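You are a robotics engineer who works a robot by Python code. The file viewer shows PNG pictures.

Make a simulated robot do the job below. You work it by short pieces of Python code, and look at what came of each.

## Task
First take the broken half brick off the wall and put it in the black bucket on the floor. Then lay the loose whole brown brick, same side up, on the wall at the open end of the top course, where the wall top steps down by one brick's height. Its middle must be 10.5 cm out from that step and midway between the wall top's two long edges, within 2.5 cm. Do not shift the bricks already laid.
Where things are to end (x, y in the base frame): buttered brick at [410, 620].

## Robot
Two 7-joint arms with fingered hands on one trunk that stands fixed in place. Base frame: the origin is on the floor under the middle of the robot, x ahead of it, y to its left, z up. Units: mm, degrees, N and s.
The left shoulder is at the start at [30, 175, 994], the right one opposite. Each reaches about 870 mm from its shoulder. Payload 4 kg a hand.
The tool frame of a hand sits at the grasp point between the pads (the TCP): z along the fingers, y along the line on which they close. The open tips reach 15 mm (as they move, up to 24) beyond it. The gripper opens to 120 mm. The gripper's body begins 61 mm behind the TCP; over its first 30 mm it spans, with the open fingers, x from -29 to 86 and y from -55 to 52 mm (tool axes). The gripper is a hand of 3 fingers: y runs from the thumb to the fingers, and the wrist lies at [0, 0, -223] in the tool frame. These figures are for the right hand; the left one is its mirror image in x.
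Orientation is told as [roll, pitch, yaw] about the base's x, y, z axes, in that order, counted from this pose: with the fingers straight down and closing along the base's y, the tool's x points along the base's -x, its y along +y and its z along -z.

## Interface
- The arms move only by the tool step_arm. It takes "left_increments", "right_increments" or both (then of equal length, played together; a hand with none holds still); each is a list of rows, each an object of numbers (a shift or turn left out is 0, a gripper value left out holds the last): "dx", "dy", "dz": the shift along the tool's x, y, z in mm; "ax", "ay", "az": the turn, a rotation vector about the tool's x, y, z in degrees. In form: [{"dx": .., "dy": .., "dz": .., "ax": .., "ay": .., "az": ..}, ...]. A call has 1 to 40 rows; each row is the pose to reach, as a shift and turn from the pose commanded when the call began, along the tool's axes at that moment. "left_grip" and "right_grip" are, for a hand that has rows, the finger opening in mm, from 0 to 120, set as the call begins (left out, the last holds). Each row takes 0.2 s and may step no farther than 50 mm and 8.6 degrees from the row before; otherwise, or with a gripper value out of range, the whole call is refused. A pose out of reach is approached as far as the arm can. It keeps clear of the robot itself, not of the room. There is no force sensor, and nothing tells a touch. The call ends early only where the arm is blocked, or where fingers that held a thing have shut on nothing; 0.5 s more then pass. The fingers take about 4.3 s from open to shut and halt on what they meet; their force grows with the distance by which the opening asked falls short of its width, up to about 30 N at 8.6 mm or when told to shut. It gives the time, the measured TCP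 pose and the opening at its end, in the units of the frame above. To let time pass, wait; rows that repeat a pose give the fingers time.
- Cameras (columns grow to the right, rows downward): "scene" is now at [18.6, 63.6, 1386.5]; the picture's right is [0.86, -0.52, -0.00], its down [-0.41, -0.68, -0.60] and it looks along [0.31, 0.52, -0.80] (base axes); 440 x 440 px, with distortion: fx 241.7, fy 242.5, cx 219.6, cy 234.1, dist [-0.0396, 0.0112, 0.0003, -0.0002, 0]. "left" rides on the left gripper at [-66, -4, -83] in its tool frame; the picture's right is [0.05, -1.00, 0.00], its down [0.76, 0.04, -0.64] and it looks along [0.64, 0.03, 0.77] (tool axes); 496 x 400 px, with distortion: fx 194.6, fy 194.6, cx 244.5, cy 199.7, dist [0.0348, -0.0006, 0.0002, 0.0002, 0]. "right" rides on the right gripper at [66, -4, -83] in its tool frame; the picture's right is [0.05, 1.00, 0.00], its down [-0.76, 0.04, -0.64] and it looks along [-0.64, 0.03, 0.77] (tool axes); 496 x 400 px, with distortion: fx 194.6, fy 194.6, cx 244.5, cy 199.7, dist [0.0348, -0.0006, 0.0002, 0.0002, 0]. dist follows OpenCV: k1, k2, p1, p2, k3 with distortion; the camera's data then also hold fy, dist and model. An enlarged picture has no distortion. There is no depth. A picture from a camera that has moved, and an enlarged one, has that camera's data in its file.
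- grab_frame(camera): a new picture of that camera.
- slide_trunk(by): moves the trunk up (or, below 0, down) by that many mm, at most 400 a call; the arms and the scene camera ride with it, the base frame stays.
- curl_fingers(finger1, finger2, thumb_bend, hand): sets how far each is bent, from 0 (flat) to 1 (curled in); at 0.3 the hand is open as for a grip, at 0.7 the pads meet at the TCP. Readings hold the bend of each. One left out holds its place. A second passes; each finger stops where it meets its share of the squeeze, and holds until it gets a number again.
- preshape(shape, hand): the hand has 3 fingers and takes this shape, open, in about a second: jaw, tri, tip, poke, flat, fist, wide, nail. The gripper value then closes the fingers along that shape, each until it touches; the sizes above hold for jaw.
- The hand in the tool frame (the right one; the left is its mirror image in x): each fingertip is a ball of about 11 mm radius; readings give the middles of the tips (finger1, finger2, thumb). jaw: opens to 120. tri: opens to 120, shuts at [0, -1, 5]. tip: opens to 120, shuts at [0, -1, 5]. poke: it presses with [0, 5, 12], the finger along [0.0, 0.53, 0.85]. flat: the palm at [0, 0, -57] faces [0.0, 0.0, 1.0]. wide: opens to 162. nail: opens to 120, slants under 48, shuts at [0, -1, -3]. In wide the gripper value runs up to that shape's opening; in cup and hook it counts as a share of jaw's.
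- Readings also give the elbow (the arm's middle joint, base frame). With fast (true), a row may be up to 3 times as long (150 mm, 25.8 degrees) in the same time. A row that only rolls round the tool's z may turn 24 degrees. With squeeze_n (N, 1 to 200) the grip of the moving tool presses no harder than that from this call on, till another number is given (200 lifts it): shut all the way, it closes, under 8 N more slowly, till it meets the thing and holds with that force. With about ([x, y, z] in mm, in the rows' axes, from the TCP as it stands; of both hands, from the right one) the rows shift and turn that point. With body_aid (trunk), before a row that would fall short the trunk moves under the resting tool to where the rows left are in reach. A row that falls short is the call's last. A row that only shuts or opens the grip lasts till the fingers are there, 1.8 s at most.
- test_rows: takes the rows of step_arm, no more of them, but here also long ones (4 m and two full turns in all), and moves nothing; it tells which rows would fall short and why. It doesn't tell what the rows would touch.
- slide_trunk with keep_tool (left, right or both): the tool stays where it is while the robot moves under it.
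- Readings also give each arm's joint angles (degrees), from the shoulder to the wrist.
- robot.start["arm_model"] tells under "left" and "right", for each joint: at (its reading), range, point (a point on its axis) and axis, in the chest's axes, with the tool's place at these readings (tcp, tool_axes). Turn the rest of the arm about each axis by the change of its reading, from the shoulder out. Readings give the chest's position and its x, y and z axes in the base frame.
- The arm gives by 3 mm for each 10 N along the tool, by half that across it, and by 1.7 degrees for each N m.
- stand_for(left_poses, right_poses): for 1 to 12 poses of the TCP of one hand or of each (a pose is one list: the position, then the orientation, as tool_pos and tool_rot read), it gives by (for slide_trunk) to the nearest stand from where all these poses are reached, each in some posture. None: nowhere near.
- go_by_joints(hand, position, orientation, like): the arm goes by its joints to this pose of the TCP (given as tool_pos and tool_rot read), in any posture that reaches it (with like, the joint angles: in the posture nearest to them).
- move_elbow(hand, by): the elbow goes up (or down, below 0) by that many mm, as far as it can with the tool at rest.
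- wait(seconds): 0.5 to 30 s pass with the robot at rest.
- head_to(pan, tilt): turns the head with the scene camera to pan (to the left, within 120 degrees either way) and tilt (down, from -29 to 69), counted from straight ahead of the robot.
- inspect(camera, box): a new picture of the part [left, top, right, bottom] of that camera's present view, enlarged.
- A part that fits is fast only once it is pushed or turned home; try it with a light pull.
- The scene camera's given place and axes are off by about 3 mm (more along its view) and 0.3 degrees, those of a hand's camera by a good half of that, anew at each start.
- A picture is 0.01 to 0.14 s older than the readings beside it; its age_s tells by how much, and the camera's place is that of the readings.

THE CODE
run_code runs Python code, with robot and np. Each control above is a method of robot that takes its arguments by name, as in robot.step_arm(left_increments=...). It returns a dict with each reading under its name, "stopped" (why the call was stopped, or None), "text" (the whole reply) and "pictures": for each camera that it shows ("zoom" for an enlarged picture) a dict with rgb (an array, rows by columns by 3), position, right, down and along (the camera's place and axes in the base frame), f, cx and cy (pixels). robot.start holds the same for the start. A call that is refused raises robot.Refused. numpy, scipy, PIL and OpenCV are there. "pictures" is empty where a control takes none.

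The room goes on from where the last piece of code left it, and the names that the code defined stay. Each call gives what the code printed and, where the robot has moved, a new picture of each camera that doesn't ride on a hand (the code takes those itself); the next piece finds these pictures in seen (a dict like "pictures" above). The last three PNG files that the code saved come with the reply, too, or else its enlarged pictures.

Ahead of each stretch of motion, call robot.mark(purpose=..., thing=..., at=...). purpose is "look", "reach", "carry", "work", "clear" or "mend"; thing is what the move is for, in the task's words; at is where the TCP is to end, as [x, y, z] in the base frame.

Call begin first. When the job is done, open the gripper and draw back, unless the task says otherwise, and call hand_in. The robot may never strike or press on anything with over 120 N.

Request:
begin()

```text
The code runs in /workdir/runs/start0.
time: 0.0
left_tool_pos: [152.5, 543.1, 805.5]
left_tool_rot: [0.0, 0.0, 0.0]
left_grip_width: 119.7
left_shape: jaw
left_bend: [0.3, 0.3, 0.3]
left_fingertips: [[-14.3, 71.1, 5.1], [15.6, 70.5, 4.7], [-0.3, -72.1, 2.6]]
left_joint angles: [57.4, 10.4, -13.8, 118.8, -7.6, 32.4, 25.2]
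left_elbow: [73.1, 363.5, 1268.6]
right_tool_pos: [446.6, 13.4, 807.7]
right_tool_rot: [0.0, -0.1, 0.0]
right_grip_width: 119.9
right_shape: jaw
right_bend: [0.3, 0.3, 0.3]
right_fingertips: [[15.4, 69.9, 5.7], [-14.8, 70.5, 4.6], [0.2, -72.1, 3.0]]
right_joint angles: [-24.8, 45.2, -0.4, 102.0, -26.0, 44.4, -44.9]
right_elbow: [267.7, -146.7, 1228.2]
trunk travel left (down, up): [-55.0, 485.0]
chest position: [0.1, 0.4, 993.3]
chest axes: [[1.0, 0.0, -0.0003], [0.0, 1.0, -0.0001], [0.0003, 0.0001, 1.0]]
head pan, tilt: [59.0, 53.0]
at 0 s; pictures: scene
```

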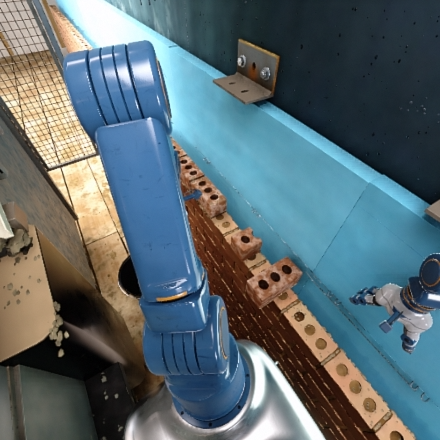

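```python
from PIL import Image
import cv2
print({k:v for k,v in robot.start.items() if k not in('pictures','text')})
def save(p,name,s=1):
    im=Image.fromarray(p['rgb'].astype(np.uint8))
    if s!=1: im=im.resize((int(im.width*s),int(im.height*s)),Image.LANCZOS)
    im.save(name)
def info(p): return {k:(np.round(v,4).tolist() if not isinstance(v,str) else v) for k,v in p.items() if k!='rgb'}
S0=robot.start['pictures']['scene']
print(info(S0))
save(S0,'s0.png',2)
L0=robot.grab_frame(camera='left')['pictures']['left']; R0=robot.grab_frame(camera='right')['pictures']['right']
print(info(L0));print(info(R0))
save(L0,'l0.png',2);save(R0,'r0.png',2)
```

```text
{'stopped': None, 'time': 0.0, 'left_tool_pos': [152.5, 543.1, 805.5], 'left_tool_rot': [0.0, 0.0, 0.0], 'left_grip_width': 119.7, 'left_shape': 'jaw', 'left_bend': [0.3, 0.3, 0.3], 'left_fingertips': [[-14.3, 71.1, 5.1], [15.6, 70.5, 4.7], [-0.3, -72.1, 2.6]], 'left_joint angles': [57.4, 10.4, -13.8, 118.8, -7.6, 32.4, 25.2], 'left_elbow': [73.1, 363.5, 1268.6], 'right_tool_pos': [446.6, 13.4, 807.7], 'right_tool_rot': [0.0, -0.1, 0.0], 'right_grip_width': 119.9, 'right_shape': 'jaw', 'right_bend': [0.3, 0.3, 0.3], 'right_fingertips': [[15.4, 69.9, 5.7], [-14.8, 70.5, 4.6], [0.2, -72.1, 3.0]], 'right_joint angles': [-24.8, 45.2, -0.4, 102.0, -26.0, 44.4, -44.9], 'right_elbow': [267.7, -146.7, 1228.2], 'trunk travel left (down, up)': [-55.0, 485.0], 'chest position': [0.1, 0.4, 993.3], 'chest axes': [[1.0, 0.0, -0.0003], [0.0, 1.0, -0.0001], [0.0003, 0.0001, 1.0]], 'head pan, tilt': [59.0, 53.0], 'arm_model': {'left': {'at': [57.42, 10.35, -13.8, 118.8, -7.65, 32.39, 25.2], 'range': [[-129.0, 129.0], [-84.0, 118.0], [-147.0, 147.0], [2.0, 147.0], [-164.0, 164.0], [-115.0, 115.0], [-172.0, 172.0]], 'point': [[29.8, 120.1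, -150.1], [29.7, 174.9, 0.2], [39.4, 222.8, 87.3], [73.1, 363.9, 273.1], [104.1, 440.9, 209.2], [151.7, 542.2, 32.8], [151.8, 542.2, -37.2]], 'axis': [[-0.0003, 0.3428, 0.9394], [-0.8426, 0.5059, -0.1849], [-0.0965, -0.4795, -0.8722], [-0.9447, 0.3202, -0.0715], [-0.2283, -0.4849, 0.8442], [-0.9049, 0.4257, -0.0002], [-0.0003, -0.0002, 1.0]], 'slides': [False, False, False, False, False, False, False], 'tcp': [151.8, 542.2, -189.7], 'tool_axes': [[-1.0, -0.0001, -0.0003], [-0.0001, 1.0, 0.0002], [0.0003, 0.0002, -1.0]]}, 'right': {'at': [-24.79, 45.21, -0.41, 102.0, -26.02, 44.44, -44.94], 'range': [[-129.0, 129.0], [-84.0, 118.0], [-147.0, 147.0], [2.0, 147.0], [-164.0, 164.0], [-115.0, 115.0], [-172.0, 172.0]], 'point': [[29.8, -120.2, -150.1], [29.7, -175.1, 0.2], [94.0, -171.3, 76.5], [267.2, -143.9, 234.0], [343.3, -90.0, 186.5], [446.7, 13.6, 37.4], [446.7, 13.6, -32.6]], 'axis': [[0.0003, 0.343, -0.9394], [-0.4194, 0.8528, 0.3112], [0.644, 0.0379, 0.7641], [-0.4149, 0.8564, 0.3072], [0.4948, 0.4957, -0.7138], [-0.7078, 0.7064, -0.0001], [0.0002, 0.0002, -1.0]], 'slides': [False, False, False, False, False, False, False], 'tcp': [446.7, 13.6, -185.1], 'tool_axes': [[-1.0, 0.0001, -0.0002], [0.0001, 1.0, 0.0002], [0.0002, 0.0002, -1.0]]}}}
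{'position': [18.6, 63.6, 1386.5], 'right': [0.8569, -0.5155, -0.0002], 'down': [-0.4119, -0.6845, -0.6015], 'along': [0.31, 0.5155, -0.7989], 'f': 241.7, 'cx': 219.6, 'cy': 234.1, 'fy': 242.5, 'dist': [-0.0396, 0.0112, 0.0003, -0.0002, 0.0], 'model': 'radial', 'age_s': 0.1}
{'position': [219.9, 538.9, 885.7], 'right': [-0.0536, -0.9985, 0.0009], 'down': [-0.7647, 0.0417, 0.6431], 'along': [-0.6422, 0.0338, -0.7658], 'f': 194.6, 'cx': 244.5, 'cy': 199.7, 'fy': 194.6, 'dist': [0.0348, -0.0006, 0.0002, 0.0002, 0.0], 'model': 'radial', 'age_s': 0.12}
{'position': [381.4, 9.8, 891.9], 'right': [-0.0549, 0.9985, 0.0018], 'down': [0.7651, 0.041, 0.6426], 'along': [0.6416, 0.0366, -0.7662], 'f': 194.6, 'cx': 244.5, 'cy': 199.7, 'fy': 194.6, 'dist': [0.0348, -0.0006, 0.0002, 0.0002, 0.0], 'model': 'radial', 'age_s': 0.124}
at 0 s; pictures: s0.png, l0.png, r0.png
```

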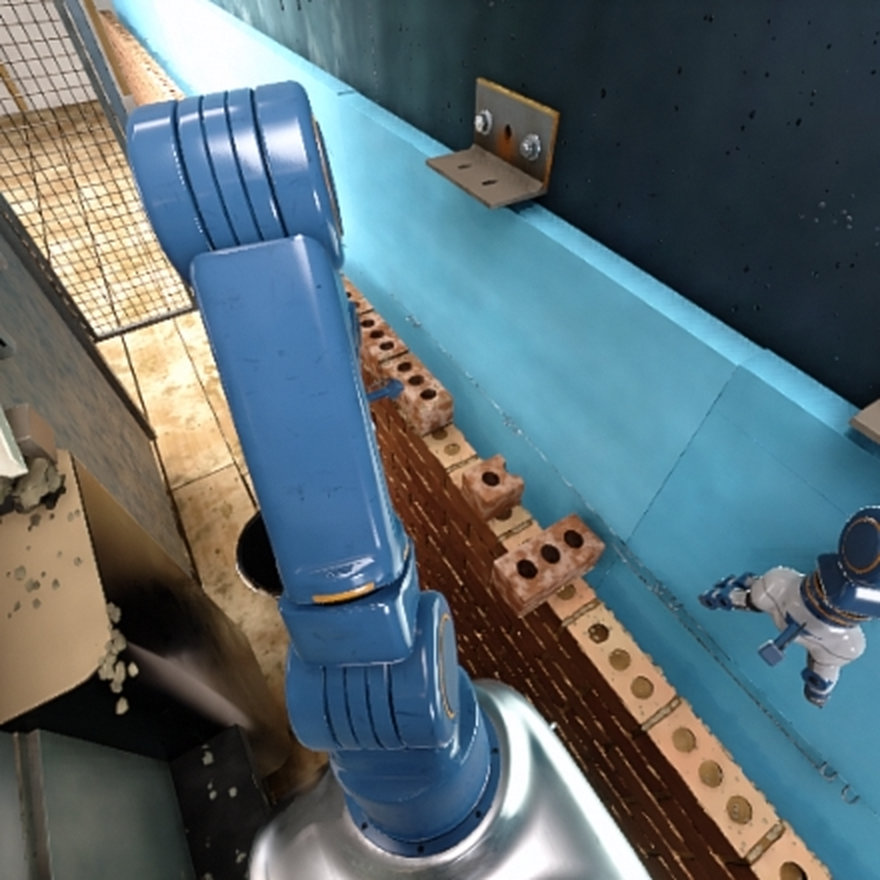

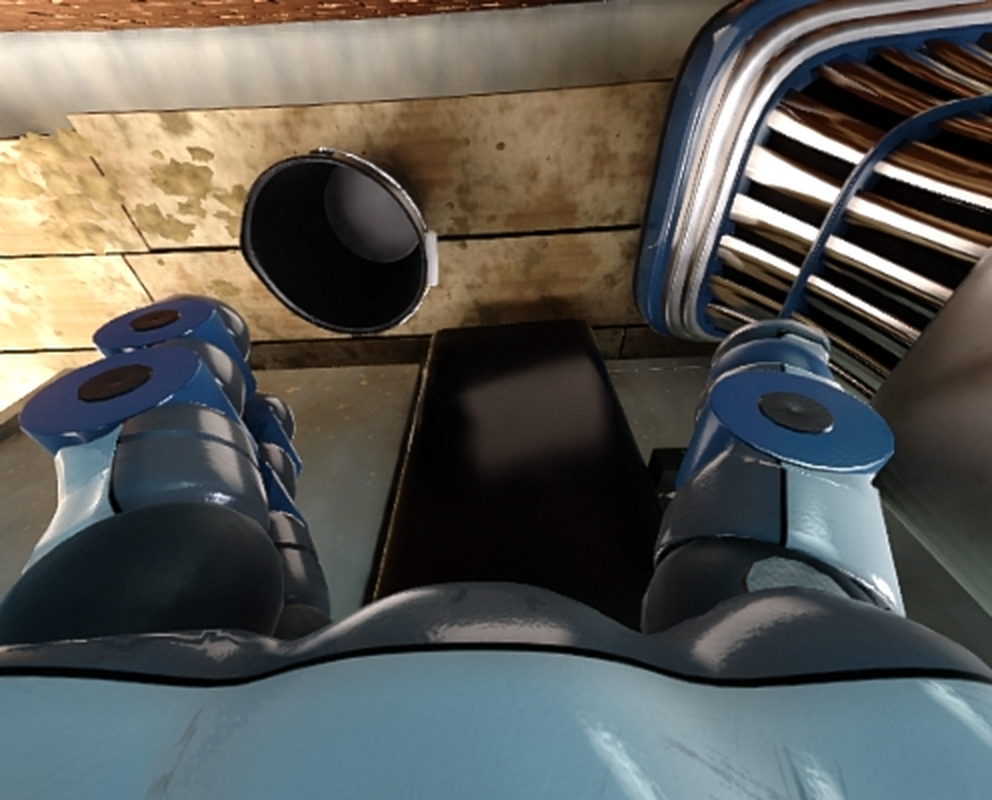

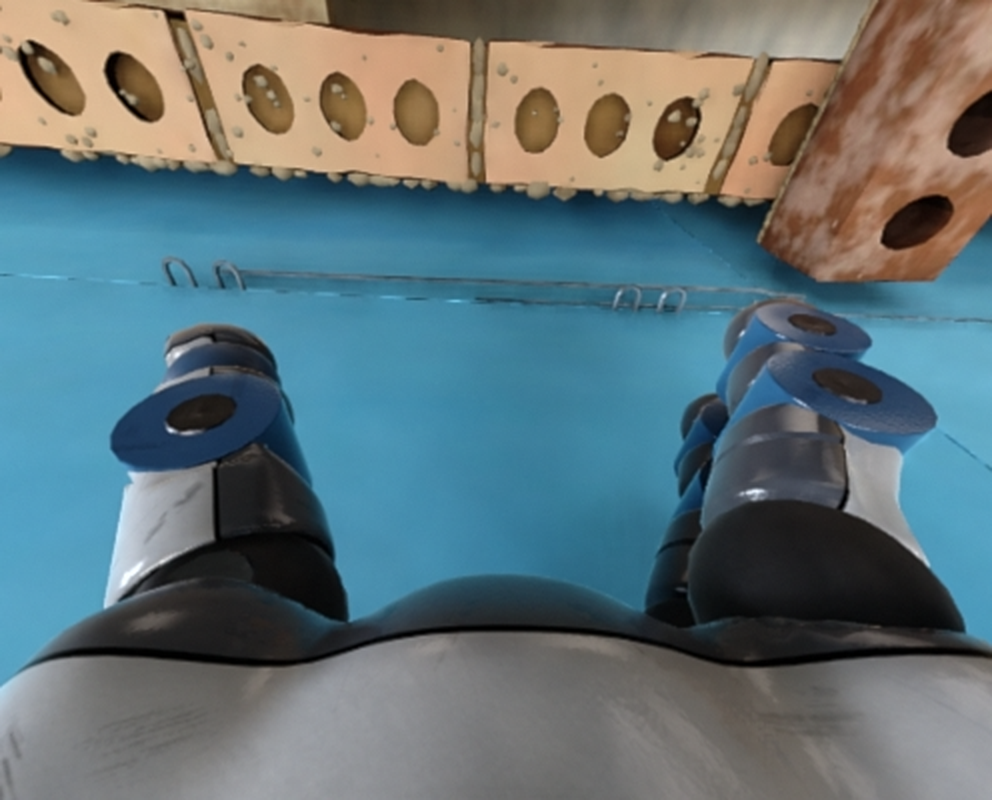

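```python
def zoom(cam,box,name,s=1):
    p=robot.inspect(camera=cam,box=box)['pictures']['zoom']; save(p,name,s); print(name,p['rgb'].shape,info(p)); return p
Z1=zoom('scene',[220,215,310,305],'z1.png',2)
Z2=zoom('scene',[175,160,265,250],'z2.png',2)
Z3=zoom('scene',[235,245,315,325],'z3.png',2)
```

```text
z1.png (440, 440, 3) {'position': [18.6, 63.6, 1386.5], 'right': [0.8569, -0.5155, -0.0002], 'down': [-0.4119, -0.6845, -0.6015], 'along': [0.31, 0.5155, -0.7989], 'f': 1171.8, 'cx': -2.3, 'cy': 93.6, 'age_s': 0.1}
z2.png (440, 440, 3) {'position': [18.6, 63.6, 1386.5], 'right': [0.8569, -0.5155, -0.0002], 'down': [-0.4119, -0.6845, -0.6015], 'along': [0.31, 0.5155, -0.7989], 'f': 1175.2, 'cx': 217.7, 'cy': 361.9, 'age_s': 0.1}
z3.png (440, 440, 3) {'position': [18.6, 63.6, 1386.5], 'right': [0.8569, -0.5155, -0.0002], 'down': [-0.4119, -0.6845, -0.6015], 'along': [0.31, 0.5155, -0.7989], 'f': 1312.1, 'cx': -83.9, 'cy': -58.3, 'age_s': 0.1}
at 0 s; pictures: z1.png, z2.png, z3.png
```

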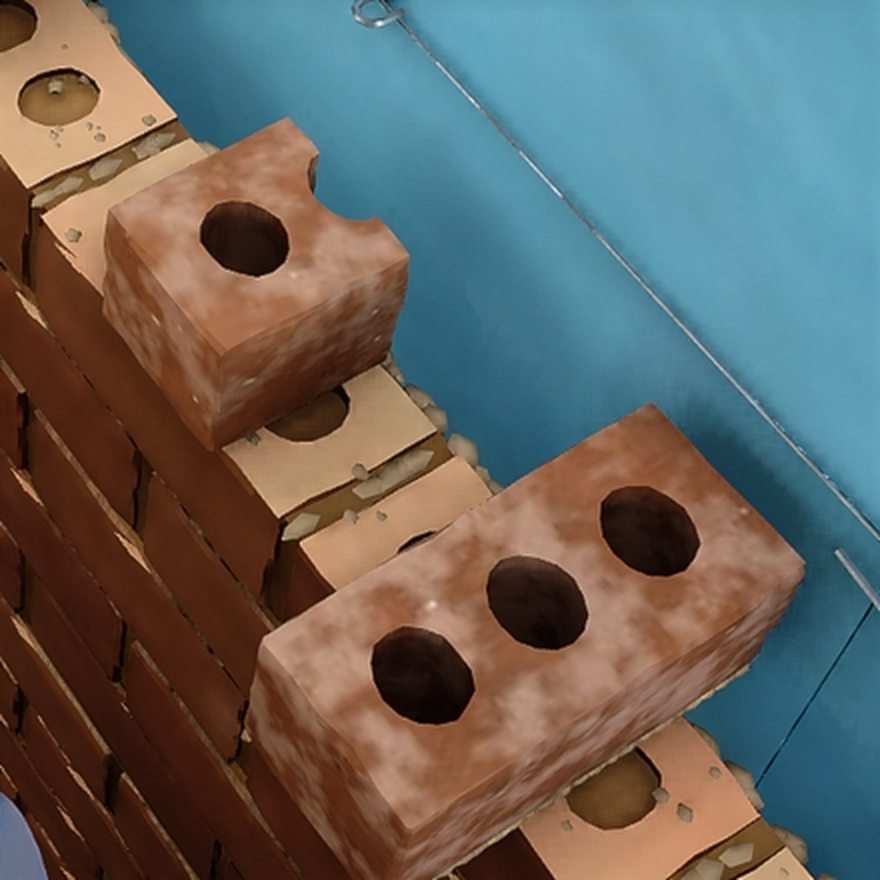

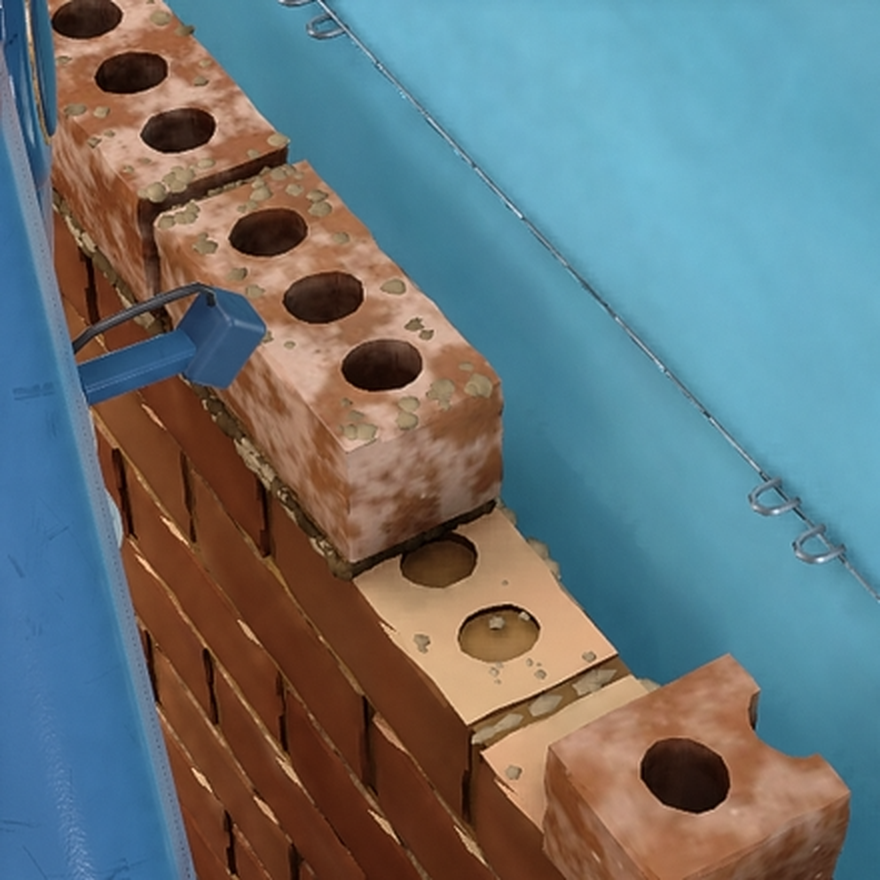

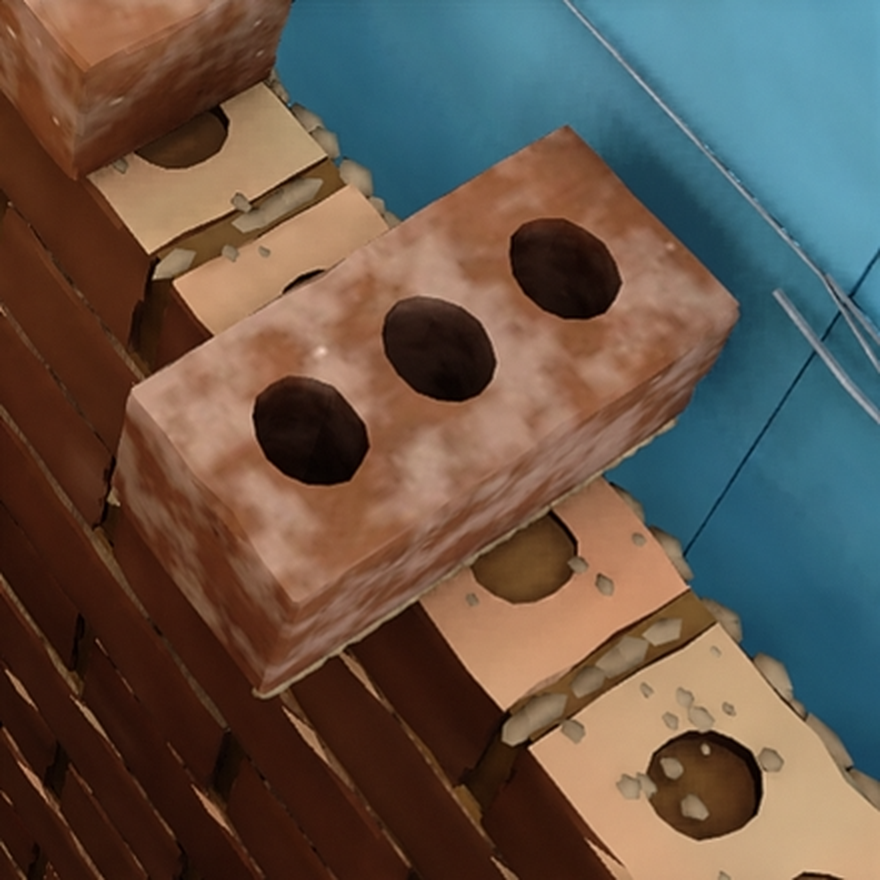

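```python
ZR1=zoom('right',[330,0,496,160],'zr1.png',2)
ZR2=zoom('right',[220,0,400,140],'zr2.png',2)
Z4=zoom('scene',[270,285,360,375],'z4.png',2)
```

```text
zr1.png (394, 496, 3) {'position': [381.4, 9.8, 891.9], 'right': [-0.0549, 0.9985, 0.0018], 'down': [0.7651, 0.041, 0.6426], 'along': [0.6416, 0.0366, -0.7662], 'f': 496.7, 'cx': -131.7, 'cy': 490.5, 'age_s': 0.124}
zr2.png (394, 496, 3) {'position': [381.4, 9.8, 891.9], 'right': [-0.0549, 0.9985, 0.0018], 'down': [0.7651, 0.041, 0.6426], 'along': [0.6416, 0.0366, -0.7662], 'f': 547.7, 'cx': 68.7, 'cy': 550.0, 'age_s': 0.124}
z4.png (440, 440, 3) {'position': [18.6, 63.6, 1386.5], 'right': [0.8569, -0.5155, -0.0002], 'down': [-0.4119, -0.6845, -0.6015], 'along': [0.31, 0.5155, -0.7989], 'f': 1143.0, 'cx': -239.5, 'cy': -239.9, 'age_s': 0.1}
at 0 s; pictures: zr1.png, zr2.png, z4.png
```

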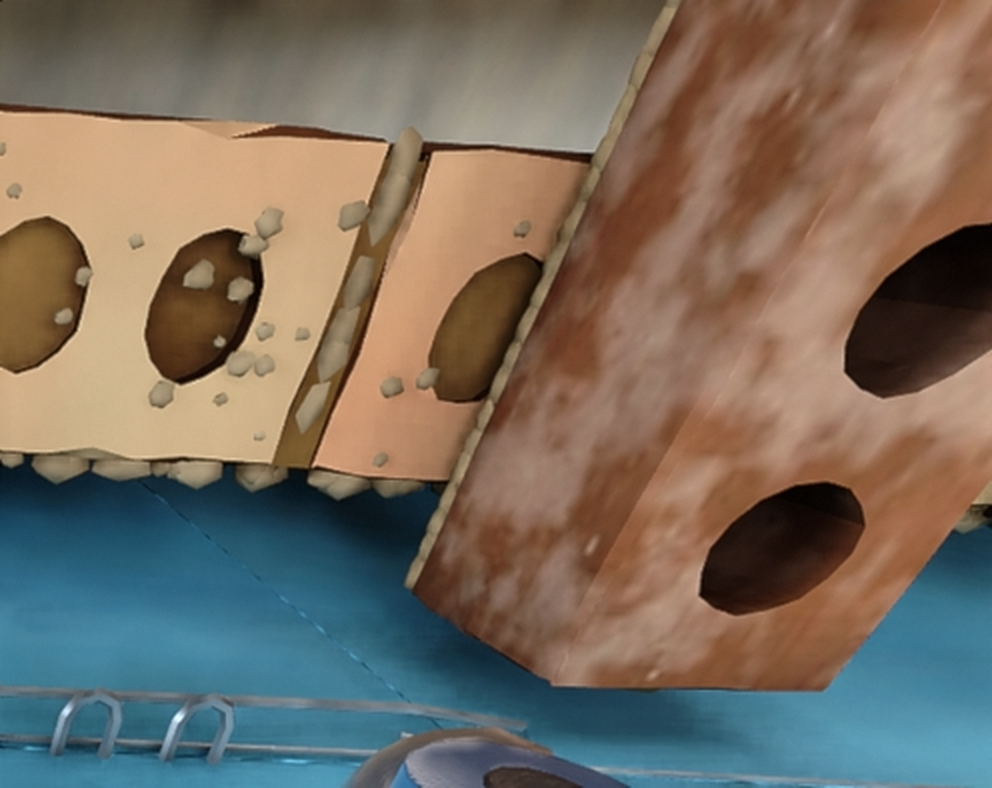

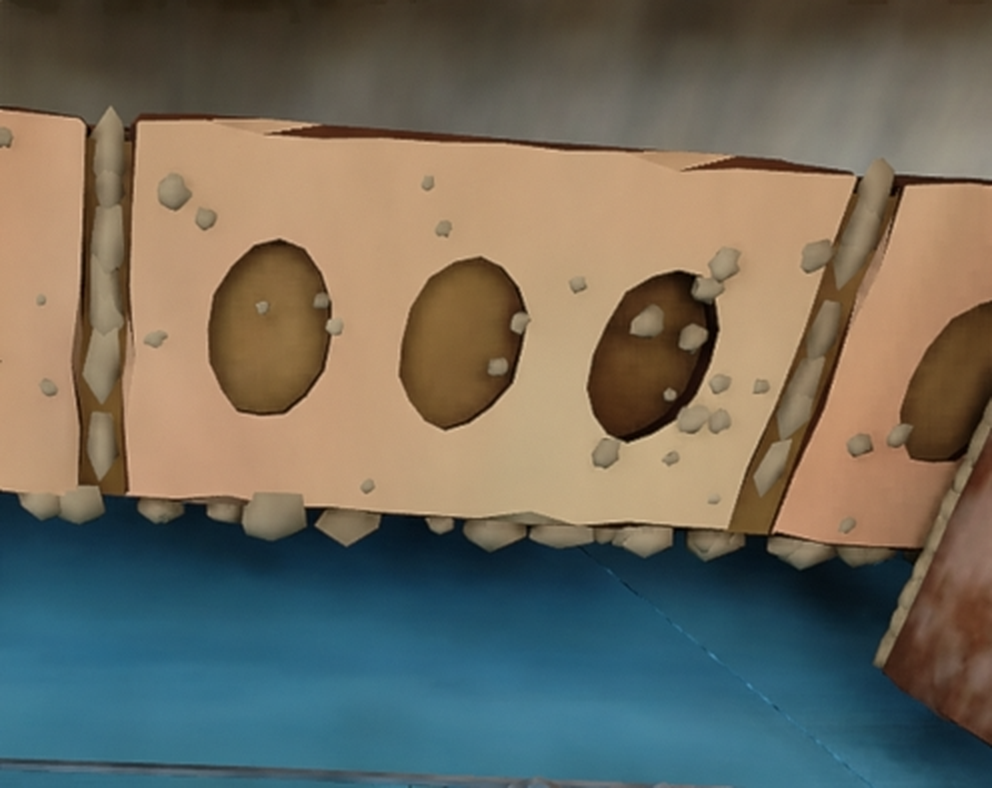

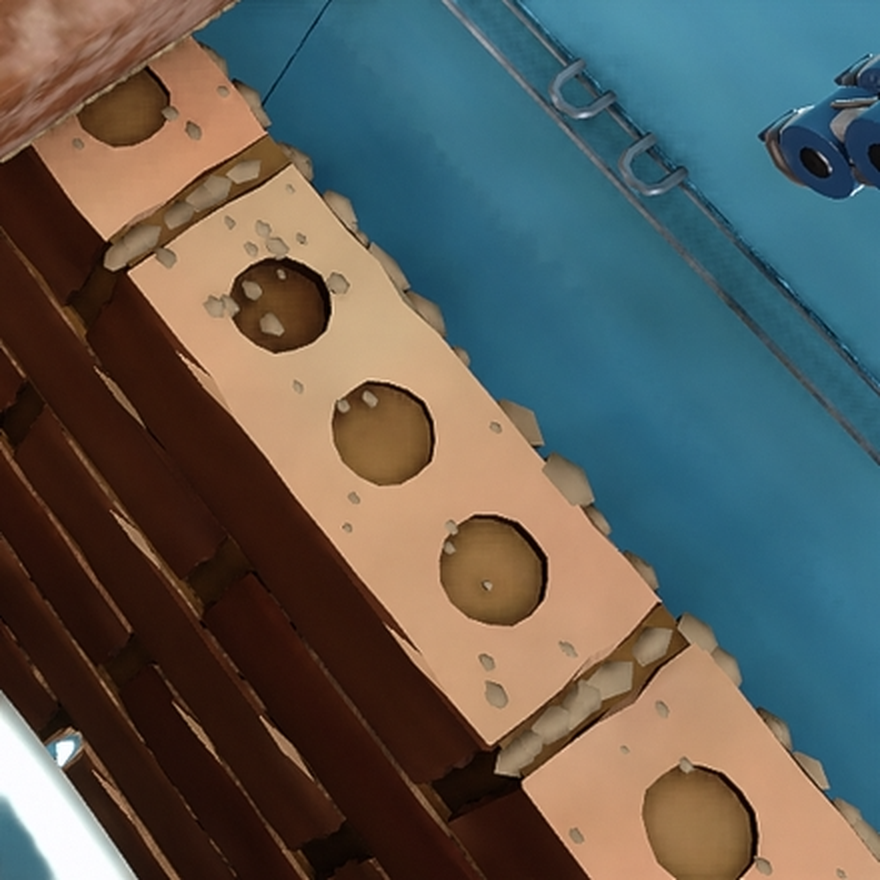

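```python
def ray(p,u,v,s=2):
    u=(u+0.5)/s-0.5; v=(v+0.5)/s-0.5
    fx=p['f'];fy=p.get('fy',fx)
    if 'dist' in p:
        K=np.array([[fx,0,p['cx']],[0,fy,p['cy']],[0,0,1.]])
        x,y=cv2.undistortPoints(np.array([[[u,v]]],float),K,np.array(p['dist'],float))[0,0]
    else: x=(u-p['cx'])/fx;y=(v-p['cy'])/fy
    d=np.array(p['along'])+x*np.array(p['right'])+y*np.array(p['down'])
    return np.array(p['position'],float),d/np.linalg.norm(d)
def tri(*rs):
    A=np.zeros((3,3));b=np.zeros(3)
    for o,d in rs:
        M=np.eye(3)-np.outer(d,d);A+=M;b+=M@o
    X=np.linalg.solve(A,b)
    return np.round(X,1),[round(float(np.linalg.norm(np.cross(X-o,d))),1) for o,d in rs]
def onz(p,u,v,z,s=2):
    o,d=ray(p,u,v,s);return np.round(o+d*(z-o[2])/d[2],1)
def proj(p,X,s=2):
    X=np.array(X,float)-p['position'];c=np.array([X@p['right'],X@p['down'],X@p['along']])
    fx=p['f'];fy=p.get('fy',fx)
    K=np.array([[fx,0,p['cx']],[0,fy,p['cy']],[0,0,1.]])
    uv=cv2.projectPoints(c[None],np.zeros(3),np.zeros(3),K,np.array(p.get('dist',[0]*5),float))[0][0,0]
    return (uv+0.5)*s-0.5
for n,a,b in [('c1',(128,273),(856,176)),('c2',(296,165),(729,528)),('c3',(487,745),(137,121)),('c4',(661,602),(127,495)),('crumb',(496,427),(367,486)),('crumb',(298,386),(577,285)),('crumb',(290,188),(714,499)),('crumb',(347,527),(428,183))]:
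    print(n,tri(ray(Z4,*a),ray(ZR2,*b)))
for n,a,b in [('top far-right',(739,306),(553,685)),('top far-left',(566,125),(826,689)),('hole3',(566,269),(782,548)),('bottom far',(680,420),(412,591))]:
    print(n,tri(ray(Z3,*a),ray(ZR1,*b)))
```

```text
c1 (array([369.6, 197.9, 516.5]), [0.5, 0.5])
c2 (array([452.5, 196.4, 519.8]), [0.7, 0.7])
c3 (array([369.5,   9.8, 514.8]), [0.3, 0.3])
c4 (array([455.2,  11.1, 514.1]), [0.0, 0.0])
crumb (array([448.5,  84.1, 515.4]), [0.1, 0.1])
crumb (array([396.5, 132.7, 515.2]), [0.1, 0.1])
crumb (array([446. , 191.1, 515.4]), [0.3, 0.3])
crumb (array([377.4,  86.7, 515.5]), [0.1, 0.1])
top far-right (array([490.8, 262.5, 604.8]), [1.1, 1.1])
top far-left (array([487.9, 346.4, 604.4]), [0.8, 0.8])
hole3 (array([449.5, 302.4, 605.6]), [0.5, 0.5])
bottom far (array([489. , 259.6, 526.5]), [1.5, 1.5])
at 0 s; pictures: none, as the robot has not moved
```

```python
for z in (600,604):
    print('brick top',z,[onz(Z3,*p,z).tolist() for p in [(131,387),(566,125),(739,306),(298,604)]])
print('holes',[onz(Z3,*p,604).tolist() for p in [(311,430),(439,348),(566,269)]])
for z in (515,520,526): print('brick bottom near corner',z,onz(Z3,260,692,z),onz(Z3,258,696,z),onz(Z3,115,480,z))
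for z in (590,595,600):
    print('half top',z,[onz(Z1,*p,z).tolist() for p in [(108,210),(289,117),(409,256),(221,353)]], onz(Z1,245,238,z))
print('half bottom',[onz(Z1,*p,515).tolist() for p in [(103,308),(213,451),(387,360)]])
print('wall edges',[onz(Z1,*p,515).tolist() for p in [(30,190),(177,120),(43,217),(279,518),(437,432),(299,543),(456,456)]])
print('wall edges',[onz(Z2,*p,515).tolist() for p in [(354,579),(497,507),(468,724),(617,654)]])
for z in (595,600,604):
    print('step top',z,[onz(Z2,*p,z).tolist() for p in [(346,452),(501,383),(304,160),(156,222)]],[onz(Z2,*p,z).tolist() for p in [(382,364),(323,297),(268,232)]])
for z in (515,525): print('step bottom',z,[onz(Z2,*p,z).tolist() for p in [(347,563),(498,497)]])
ZL=zoom('left',[100,55,240,185],'zl.png',2)
Z5=zoom('scene',[100,235,175,310],'z5.png',2)
```

```text
brick top 600 [[301.1, 343.8, 600.0], [489.6, 347.7, 600.0], [492.5, 263.2, 600.0], [303.3, 256.4, 600.0]]
brick top 604 [[299.7, 342.3, 604.0], [487.3, 346.3, 604.0], [490.1, 262.2, 604.0], [301.8, 255.4, 604.0]]
holes [[340.8, 299.9, 604.0], [394.7, 301.6, 604.0], [449.9, 302.6, 604.0]]
brick bottom near corner 515 [304.3 259.1 515. ] [303.  258.3 515. ] [306.1 347.3 515. ]
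brick bottom near corner 520 [302.7 258.  520. ] [301.3 257.2 520. ] [304.4 345.7 520. ]
brick bottom near corner 526 [300.7 256.6 526. ] [299.4 255.9 526. ] [302.5 343.7 526. ]
half top 590 [[362.2, 543.0, 590.0], [456.8, 544.8, 590.0], [456.7, 458.4, 590.0], [362.5, 459.0, 590.0]] [403.4 501.2 590. ]
half top 595 [[360.0, 540.0, 595.0], [454.1, 541.8, 595.0], [453.9, 455.9, 595.0], [360.3, 456.6, 595.0]] [401.  498.4 595. ]
half top 600 [[357.8, 537.0, 600.0], [451.3, 538.7, 600.0], [451.2, 453.4, 600.0], [358.2, 454.1, 600.0]] [398.6 495.7 600. ]
half bottom [[363.1, 543.4, 515.0], [363.7, 456.7, 515.0], [455.5, 455.5, 515.0]]
wall edges [[369.7, 616.6, 515.0], [451.4, 616.1, 515.0], [366.7, 600.3, 515.0], [369.2, 415.4, 515.0], [451.8, 414.7, 515.0], [369.5, 401.4, 515.0], [451.5, 401.0, 515.0]]
wall edges [[368.3, 722.4, 515.0], [452.8, 726.5, 515.0], [369.6, 618.4, 515.0], [452.0, 617.4, 515.0]]
step top 595 [[371.3, 730.6, 595.0], [456.4, 731.7, 595.0], [454.9, 920.8, 595.0], [368.1, 917.5, 595.0]] [[414.5, 771.7, 595.0], [413.1, 826.6, 595.0], [412.7, 881.9, 595.0]]
step top 600 [[369.1, 726.4, 600.0], [453.6, 727.5, 600.0], [452.2, 915.3, 600.0], [365.9, 912.1, 600.0]] [[412.0, 767.3, 600.0], [410.7, 821.8, 600.0], [410.2, 876.7, 600.0]]
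step top 604 [[367.3, 723.0, 604.0], [451.4, 724.1, 604.0], [450.0, 911.0, 604.0], [364.1, 907.8, 604.0]] [[410.0, 763.7, 604.0], [408.7, 817.9, 604.0], [408.2, 872.6, 604.0]]
step bottom 515 [[370.4, 733.1, 515.0], [456.8, 732.0, 515.0]]
step bottom 525 [[366.4, 725.4, 525.0], [451.8, 724.3, 525.0]]
zl.png (394, 496, 3) {'position': [219.9, 538.9, 885.7], 'right': [-0.0536, -0.9985, 0.0009], 'down': [-0.7647, 0.0417, 0.6431], 'along': [-0.6422, 0.0338, -0.7658], 'f': 600.9, 'cx': 473.9, 'cy': 438.7, 'age_s': 0.12}
z5.png (440, 440, 3) {'position': [18.6, 63.6, 1386.5], 'right': [0.8569, -0.5155, -0.0002], 'down': [-0.4119, -0.6845, -0.6015], 'along': [0.31, 0.5155, -0.7989], 'f': 1390.8, 'cx': 696.7, 'cy': -2.9, 'age_s': 0.1}
at 0 s; pictures: zl.png, z5.png
```

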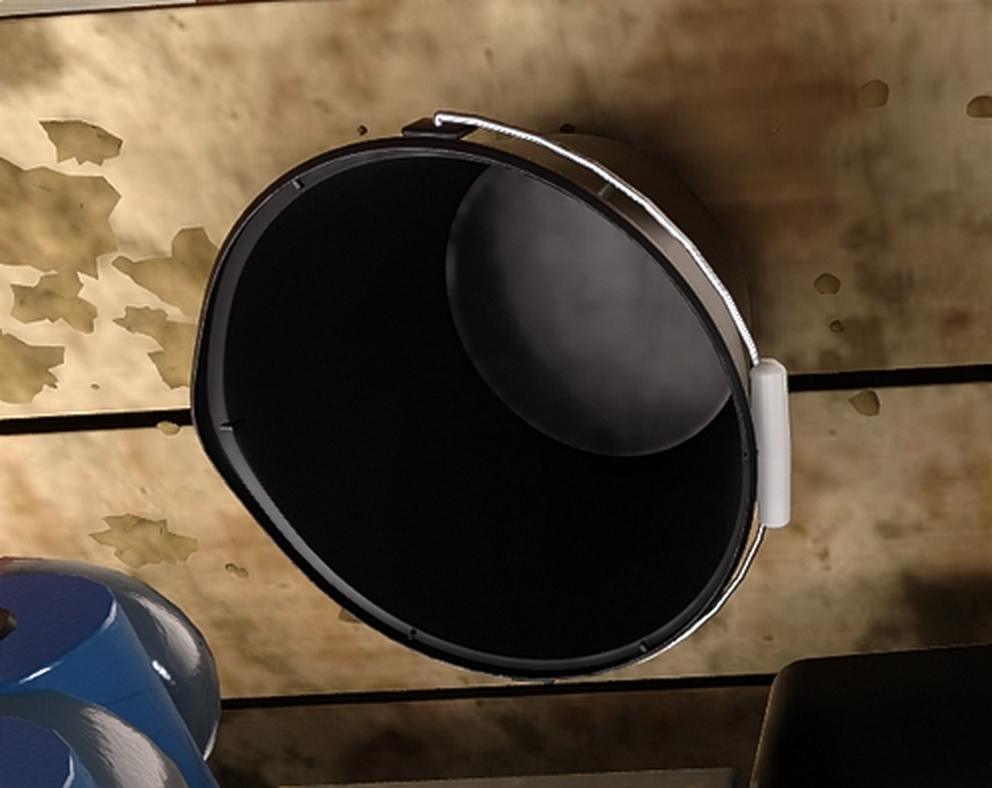

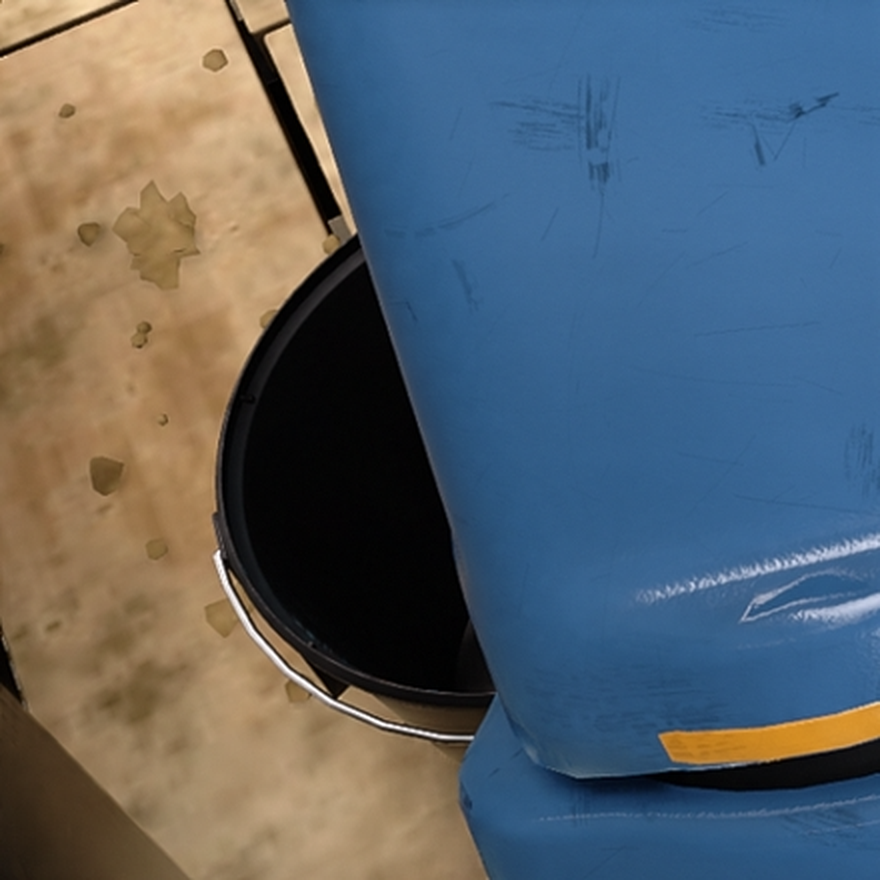

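```python
print(tri(ray(ZL,413,634),ray(Z5,247,399)),tri(ray(ZL,644,647),ray(Z5,310,645)),tri(ray(ZL,143,540),ray(Z5,157,235)),tri(ray(ZL,236,570),ray(Z5,141,334)),tri(ray(ZL,548,682),ray(Z5,217,550)))
def circ(P):
    P=np.array(P)[:,:2];A=np.c_[2*P,np.ones(len(P))];s=np.linalg.lstsq(A,(P**2).sum(1),rcond=None)[0]
    r=np.sqrt(s[2]+s[0]**2+s[1]**2);return np.round(s[:2],1),round(r,1),np.round(np.linalg.norm(P-s[:2],axis=1)-r,1)
rimL=[(300,163),(400,136),(500,152),(600,200),(700,300),(752,420),(745,540),(700,620),(620,667),(540,679),(450,664),(370,625),(230,228)]
rimS=[(355,236),(290,295),(240,375),(217,470),(228,560),(280,635),(350,685),(450,705)]
for z in (200,220,240,260,280):
    print(z,circ([onz(ZL,*p,z) for p in rimL])[:2],circ([onz(Z5,*p,z) for p in rimS])[:2],circ([onz(ZL,*p,z) for p in rimL]+[onz(Z5,*p,z) for p in rimS]))
bot=[(487,168),(455,215),(446,275),(465,350),(520,420),(580,450),(630,456),(690,438),(728,395)]
print(circ([onz(ZL,*p,8) for p in bot]))
```

```text
(array([-115.3,  879.1,  236.7]), [0.0, 0.0]) (array([-127.5,  739.9,  244.4]), [0.1, 0.1]) (array([-159.6, 1208.9,  -33.7]), [0.7, 0.7]) (array([-186.2, 1141.1,  -27.3]), [0.7, 0.7]) (array([-148.4,  804.3,  244.8]), [0.9, 0.9])
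200 (array([-18.8, 815.1]), np.float64(152.8)) (array([ -5. , 826.5]), np.float64(147.1)) (array([-13.8, 817.6]), np.float64(149.2), array([ -1.9,  -1.4,  -1.2,   1.1,   4. ,   6.7,   7.3,   9.7,   8.6,
         8.3,   7.6,   5.4,  -1.5,   4.4,   1.6,  -2.9,  -7.6, -10.1,
       -13.7, -13.5, -14.9]))
220 (array([-11.9, 807.1]), np.float64(148.4)) (array([ -4.6, 813.6]), np.float64(144.7)) (array([ -8.8, 808.6]), np.float64(146.3), array([-1.3, -0.9, -1.1,  0.5,  2.5,  4.3,  4.1,  6. ,  5. ,  4.8,  4.7,
        3.1, -0.9,  2.1,  0.9, -1.8, -4.4, -5.3, -7.7, -7.2, -8.6]))
240 (array([ -4.9, 799. ]), np.float64(143.9)) (array([ -4.1, 800.8]), np.float64(142.2)) (array([ -4.1, 799.4]), np.float64(143.4), array([-0.3, -0.2, -0.9,  0. ,  0.9,  1.7,  0.5,  1.9,  1. ,  1.1,  1.5,
        0.6, -0. ,  0.1,  0.4, -0.5, -1.3, -0.7, -2.1, -1.1, -2.7]))
260 (array([  2. , 790.9]), np.float64(139.4)) (array([ -3.8, 787.9]), np.float64(139.7)) (array([2.0e-01, 7.9e+02]), np.float64(140.5), array([ 1.1,  0.9, -0.4, -0.4, -0.6, -1.2, -3.4, -2.6, -3.6, -3. , -1.8,
       -1.8,  1.4, -1.7,  0. ,  0.8,  1.7,  3.6,  3.2,  4.5,  2.7]))
280 (array([  9. , 782.9]), np.float64(135.0)) (array([ -3.3, 775. ]), np.float64(137.3)) (array([  4.2, 780.2]), np.float64(137.6), array([ 2.9,  2.2,  0.4, -0.5, -2.3, -4.2, -7.7, -7.6, -8.5, -7.4, -5.3,
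       -4.2,  3.2, -3.1, -0. ,  2.2,  4.6,  7.6,  8. ,  9.5,  7.8]))
(array([  1.8, 789.9]), np.float64(100.4), array([ 0.6, -0. , -0.7, -0.4,  1. , -0.2, -0.3,  0.4, -0.4]))
at 0 s; pictures: none, as the robot has not moved
```

```python
print(tri(ray(Z4,553,95),ray(ZR1,215,700)),tri(ray(Z4,622,168),ray(ZR1,98,694)))
print(tri(ray(Z4,612,99),ray(ZR1,166,756)),tri(ray(Z4,684,175),ray(ZR1,57,753)))
Z6=zoom('scene',[195,20,305,130],'z6.png',2)
Z7=zoom('scene',[0,150,170,400],'z7.png',2)
import inspect as _i
print([m for m in dir(robot) if not m.startswith('_')])
```

```text
(array([494. , 152.4, 624.7]), [0.2, 0.2]) (array([496.8, 121.3, 619.8]), [1.0, 1.0])
(array([507.6, 140.5, 631.1]), [0.8, 0.8]) (array([508.1, 108.7, 631.2]), [1.1, 1.1])
z6.png (440, 440, 3) {'position': [18.6, 63.6, 1386.5], 'right': [0.8569, -0.5155, -0.0002], 'down': [-0.4119, -0.6845, -0.6015], 'along': [0.31, 0.5155, -0.7989], 'f': 924.0, 'cx': 100.0, 'cy': 839.8, 'age_s': 0.1}
z7.png (440, 440, 3) {'position': [18.6, 63.6, 1386.5], 'right': [0.8569, -0.5155, -0.0002], 'down': [-0.4119, -0.6845, -0.6015], 'along': [0.31, 0.5155, -0.7989], 'f': 413.5, 'cx': 416.4, 'cy': 147.6, 'age_s': 0.1}
['Refused', 'start']
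at 0 s; pictures: z6.png, z7.png
```

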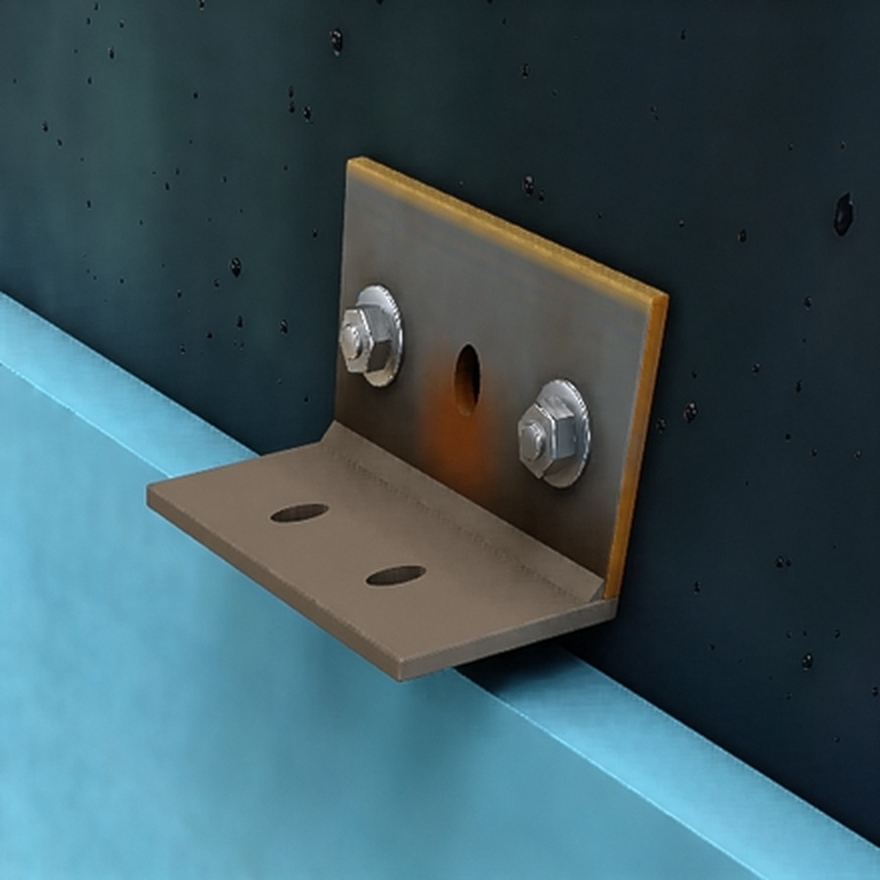

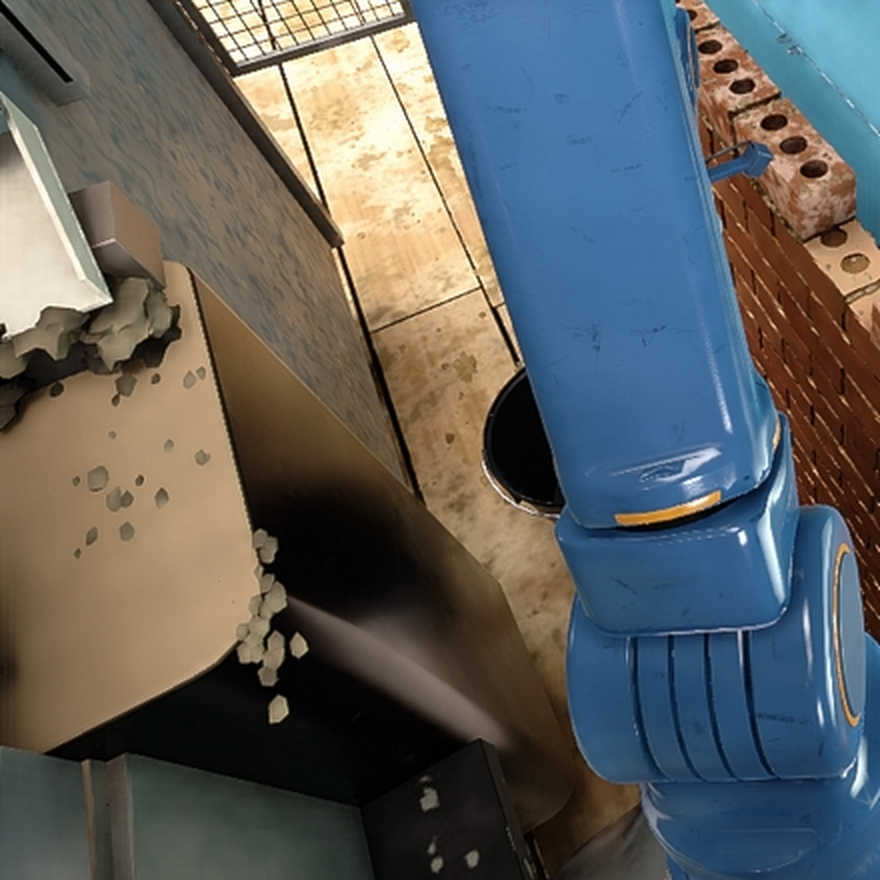

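```python
def onx(p,u,v,x,s=2):
    o,d=ray(p,u,v,s);return np.round(o+d*(x-o[0])/d[0],1)
def plane(p,a,b):
    o,d1=ray(p,*a);_,d2=ray(p,*b);n=np.cross(d1,d2);return o,n/np.linalg.norm(n)
def onplane(p,u,v,pl):
    o,d=ray(p,u,v);return np.round(o+d*((pl[0]-o)@pl[1])/(d@pl[1]),1)
pl=plane(ZR1,(145,482),(435,722))
print('vertical seam',onplane(Z4,330,0,pl),onplane(Z4,265,105,pl),onplane(Z3,880,250,pl))
pl=plane(ZR1,(0,738),(990,781))
print('horiz seam',onplane(Z4,505,0,pl),onplane(Z4,880,400,pl),onplane(Z1,620,260,pl))
for X in (510,):
    print('ties',[onx(Z2,*p,X).tolist() for p in [(778,482),(797,500),(822,528),(843,550),(330,15),(343,30)]])
    print('tie tips',[onx(Z2,*p,495).tolist() for p in [(753,500),(797,547)]])
    print('blue top edge',onx(Z6,0,362,X),onx(Z6,765,878,X))
    zt=onx(Z6,765,878,X)[2]
    b=onz(Z6,880,848,zt);print('back',b)
    print('bracket plate',[onx(Z6,*p,b[0]).tolist() for p in [(365,156),(669,293),(617,598),(615,617)]])
    zb=onx(Z6,617,598,b[0])[2]
    print('bracket shelf',[onz(Z6,*p,zb).tolist() for p in [(147,486),(399,661)]])
    print('bracket2',[onz(S0,*p,zb).tolist() for p in [(850,420),(878,400)]])
print('cam box',[onz(Z2,*p,890).tolist() for p in [(216,286),(250,298),(267,335),(230,390),(185,375)]])
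print('box on floor',[onz(L0,*p,0).tolist() for p in [(435,331),(585,320),(420,364),(660,325),(640,280),(690,50),(70,115),(670,80)]])
```

```text
vertical seam [508.8 240.1 525.5] [507.6 238.5 422.8] [509.5 240.5 657.5]
horiz seam [512.5 188.8 615.1] [515.   22.9 612.5] [500.9 391.4 636.2]
ties [[510.0, 589.9, 627.6], [510.0, 576.1, 628.9], [510.0, 557.9, 628.2], [510.0, 542.9, 628.4], [510.0, 989.2, 619.8], [510.0, 975.3, 619.1]]
tie tips [[495.0, 587.5, 626.7], [495.0, 555.3, 627.1]]
blue top edge [ 510.  1083.  1030.7] [ 510.   492.5 1034.3]
back [ 559.1  486.5 1034.3]
bracket plate [[559.1, 833.5, 1161.0], [559.1, 644.3, 1162.0], [559.1, 644.6, 1062.1], [559.1, 643.9, 1055.3]]
bracket shelf [[454.6, 832.8, 1062.1], [455.5, 645.2, 1062.1]]
bracket2 [[501.9, 124.2, 1062.1], [551.5, 125.1, 1062.1]]
cam box [[240.3, 563.5, 890.0], [246.7, 553.4, 890.0], [243.4, 536.4, 890.0], [222.9, 521.6, 890.0], [214.4, 534.0, 890.0]]
box on floor [[-283.1, 706.1, 0.0], [-272.6, 322.8, 0.0], [-383.5, 762.2, 0.0], [-298.1, 132.0, 0.0], [-175.2, 205.8, 0.0], [217.2, 204.8, 0.0], [180.1, 1289.0, -0.0], [181.7, 227.7, 0.0]]
at 0 s; pictures: none, as the robot has not moved
```

```python
from scipy.spatial.transform import Rotation as Rot, Slerp
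R0m=np.diag([-1.,1,-1])
def Rm(rpy): return Rot.from_euler('xyz',rpy,degrees=True).as_matrix()@R0m
def rpy(R): return Rot.from_matrix(R@R0m.T).as_euler('xyz',degrees=True)
r=robot.stand_for(left_poses=[[408,501,570,0,-25,0],[395,301,578,0,0,0],[410,620,578,0,0,90]]);print(r['text'])
for y in (745,760,790):
  for p in (-25,-35,-42):
    out=[]
    for z in (260,280,300,320,340,360,380):
        r=robot.stand_for(left_poses=[[3,y,z,0,p,92]]);out.append(r.get('by'))
    print(y,p,out)
```

```text
by: None
745 -25 [None, None, None, None, None, None, None]
745 -35 [None, None, None, None, None, None, None]
745 -42 [None, None, None, None, None, None, None]
760 -25 [None, None, None, None, None, None, None]
760 -35 [None, None, None, None, None, None, None]
760 -42 [None, None, None, None, None, None, None]
790 -25 [None, None, None, None, None, None, None]
790 -35 [None, None, None, None, None, None, None]
790 -42 [None, None, None, None, None, None, None]
at 0 s; pictures: scene
```

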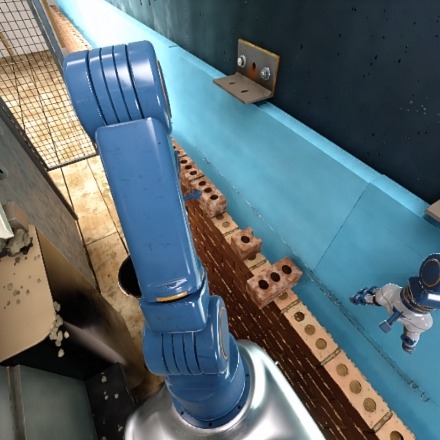

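```python
for P in [[152.5,543,805,0,0,0],[408,501,570,0,-25,0],[408,501,570,0,0,0],[395,301,578,0,0,0],[410,620,578,0,0,90],[410,620,578,0,0,-90],[410,620,578,0,-20,90],[3,790,450,0,-40,90],[3,790,500,0,-40,90],[3,790,600,0,0,0],[3,760,400,0,-40,90],[3,760,400,40,0,0],[3,760,350,40,0,0]]:
    r=robot.stand_for(left_poses=[P]);print(P,r['text'],{k:v for k,v in r.items() if k not in('text','pictures')})
```

```text
[152.5, 543, 805, 0, 0, 0] by: 0.0 {'stopped': None, 'by': 0.0}
[408, 501, 570, 0, -25, 0] by: 0.0 {'stopped': None, 'by': 0.0}
[408, 501, 570, 0, 0, 0] by: 0.0 {'stopped': None, 'by': 0.0}
[395, 301, 578, 0, 0, 0] by: 0.0 {'stopped': None, 'by': 0.0}
[410, 620, 578, 0, 0, 90] by: None {'stopped': None, 'by': None}
[410, 620, 578, 0, 0, -90] by: None {'stopped': None, 'by': None}
[410, 620, 578, 0, -20, 90] by: 0.0 {'stopped': None, 'by': 0.0}
[3, 790, 450, 0, -40, 90] by: 0.0 {'stopped': None, 'by': 0.0}
[3, 790, 500, 0, -40, 90] by: 0.0 {'stopped': None, 'by': 0.0}
[3, 790, 600, 0, 0, 0] by: None {'stopped': None, 'by': None}
[3, 760, 400, 0, -40, 90] by: None {'stopped': None, 'by': None}
[3, 760, 400, 40, 0, 0] by: None {'stopped': None, 'by': None}
[3, 760, 350, 40, 0, 0] by: None {'stopped': None, 'by': None}
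at 0 s; pictures: scene
```

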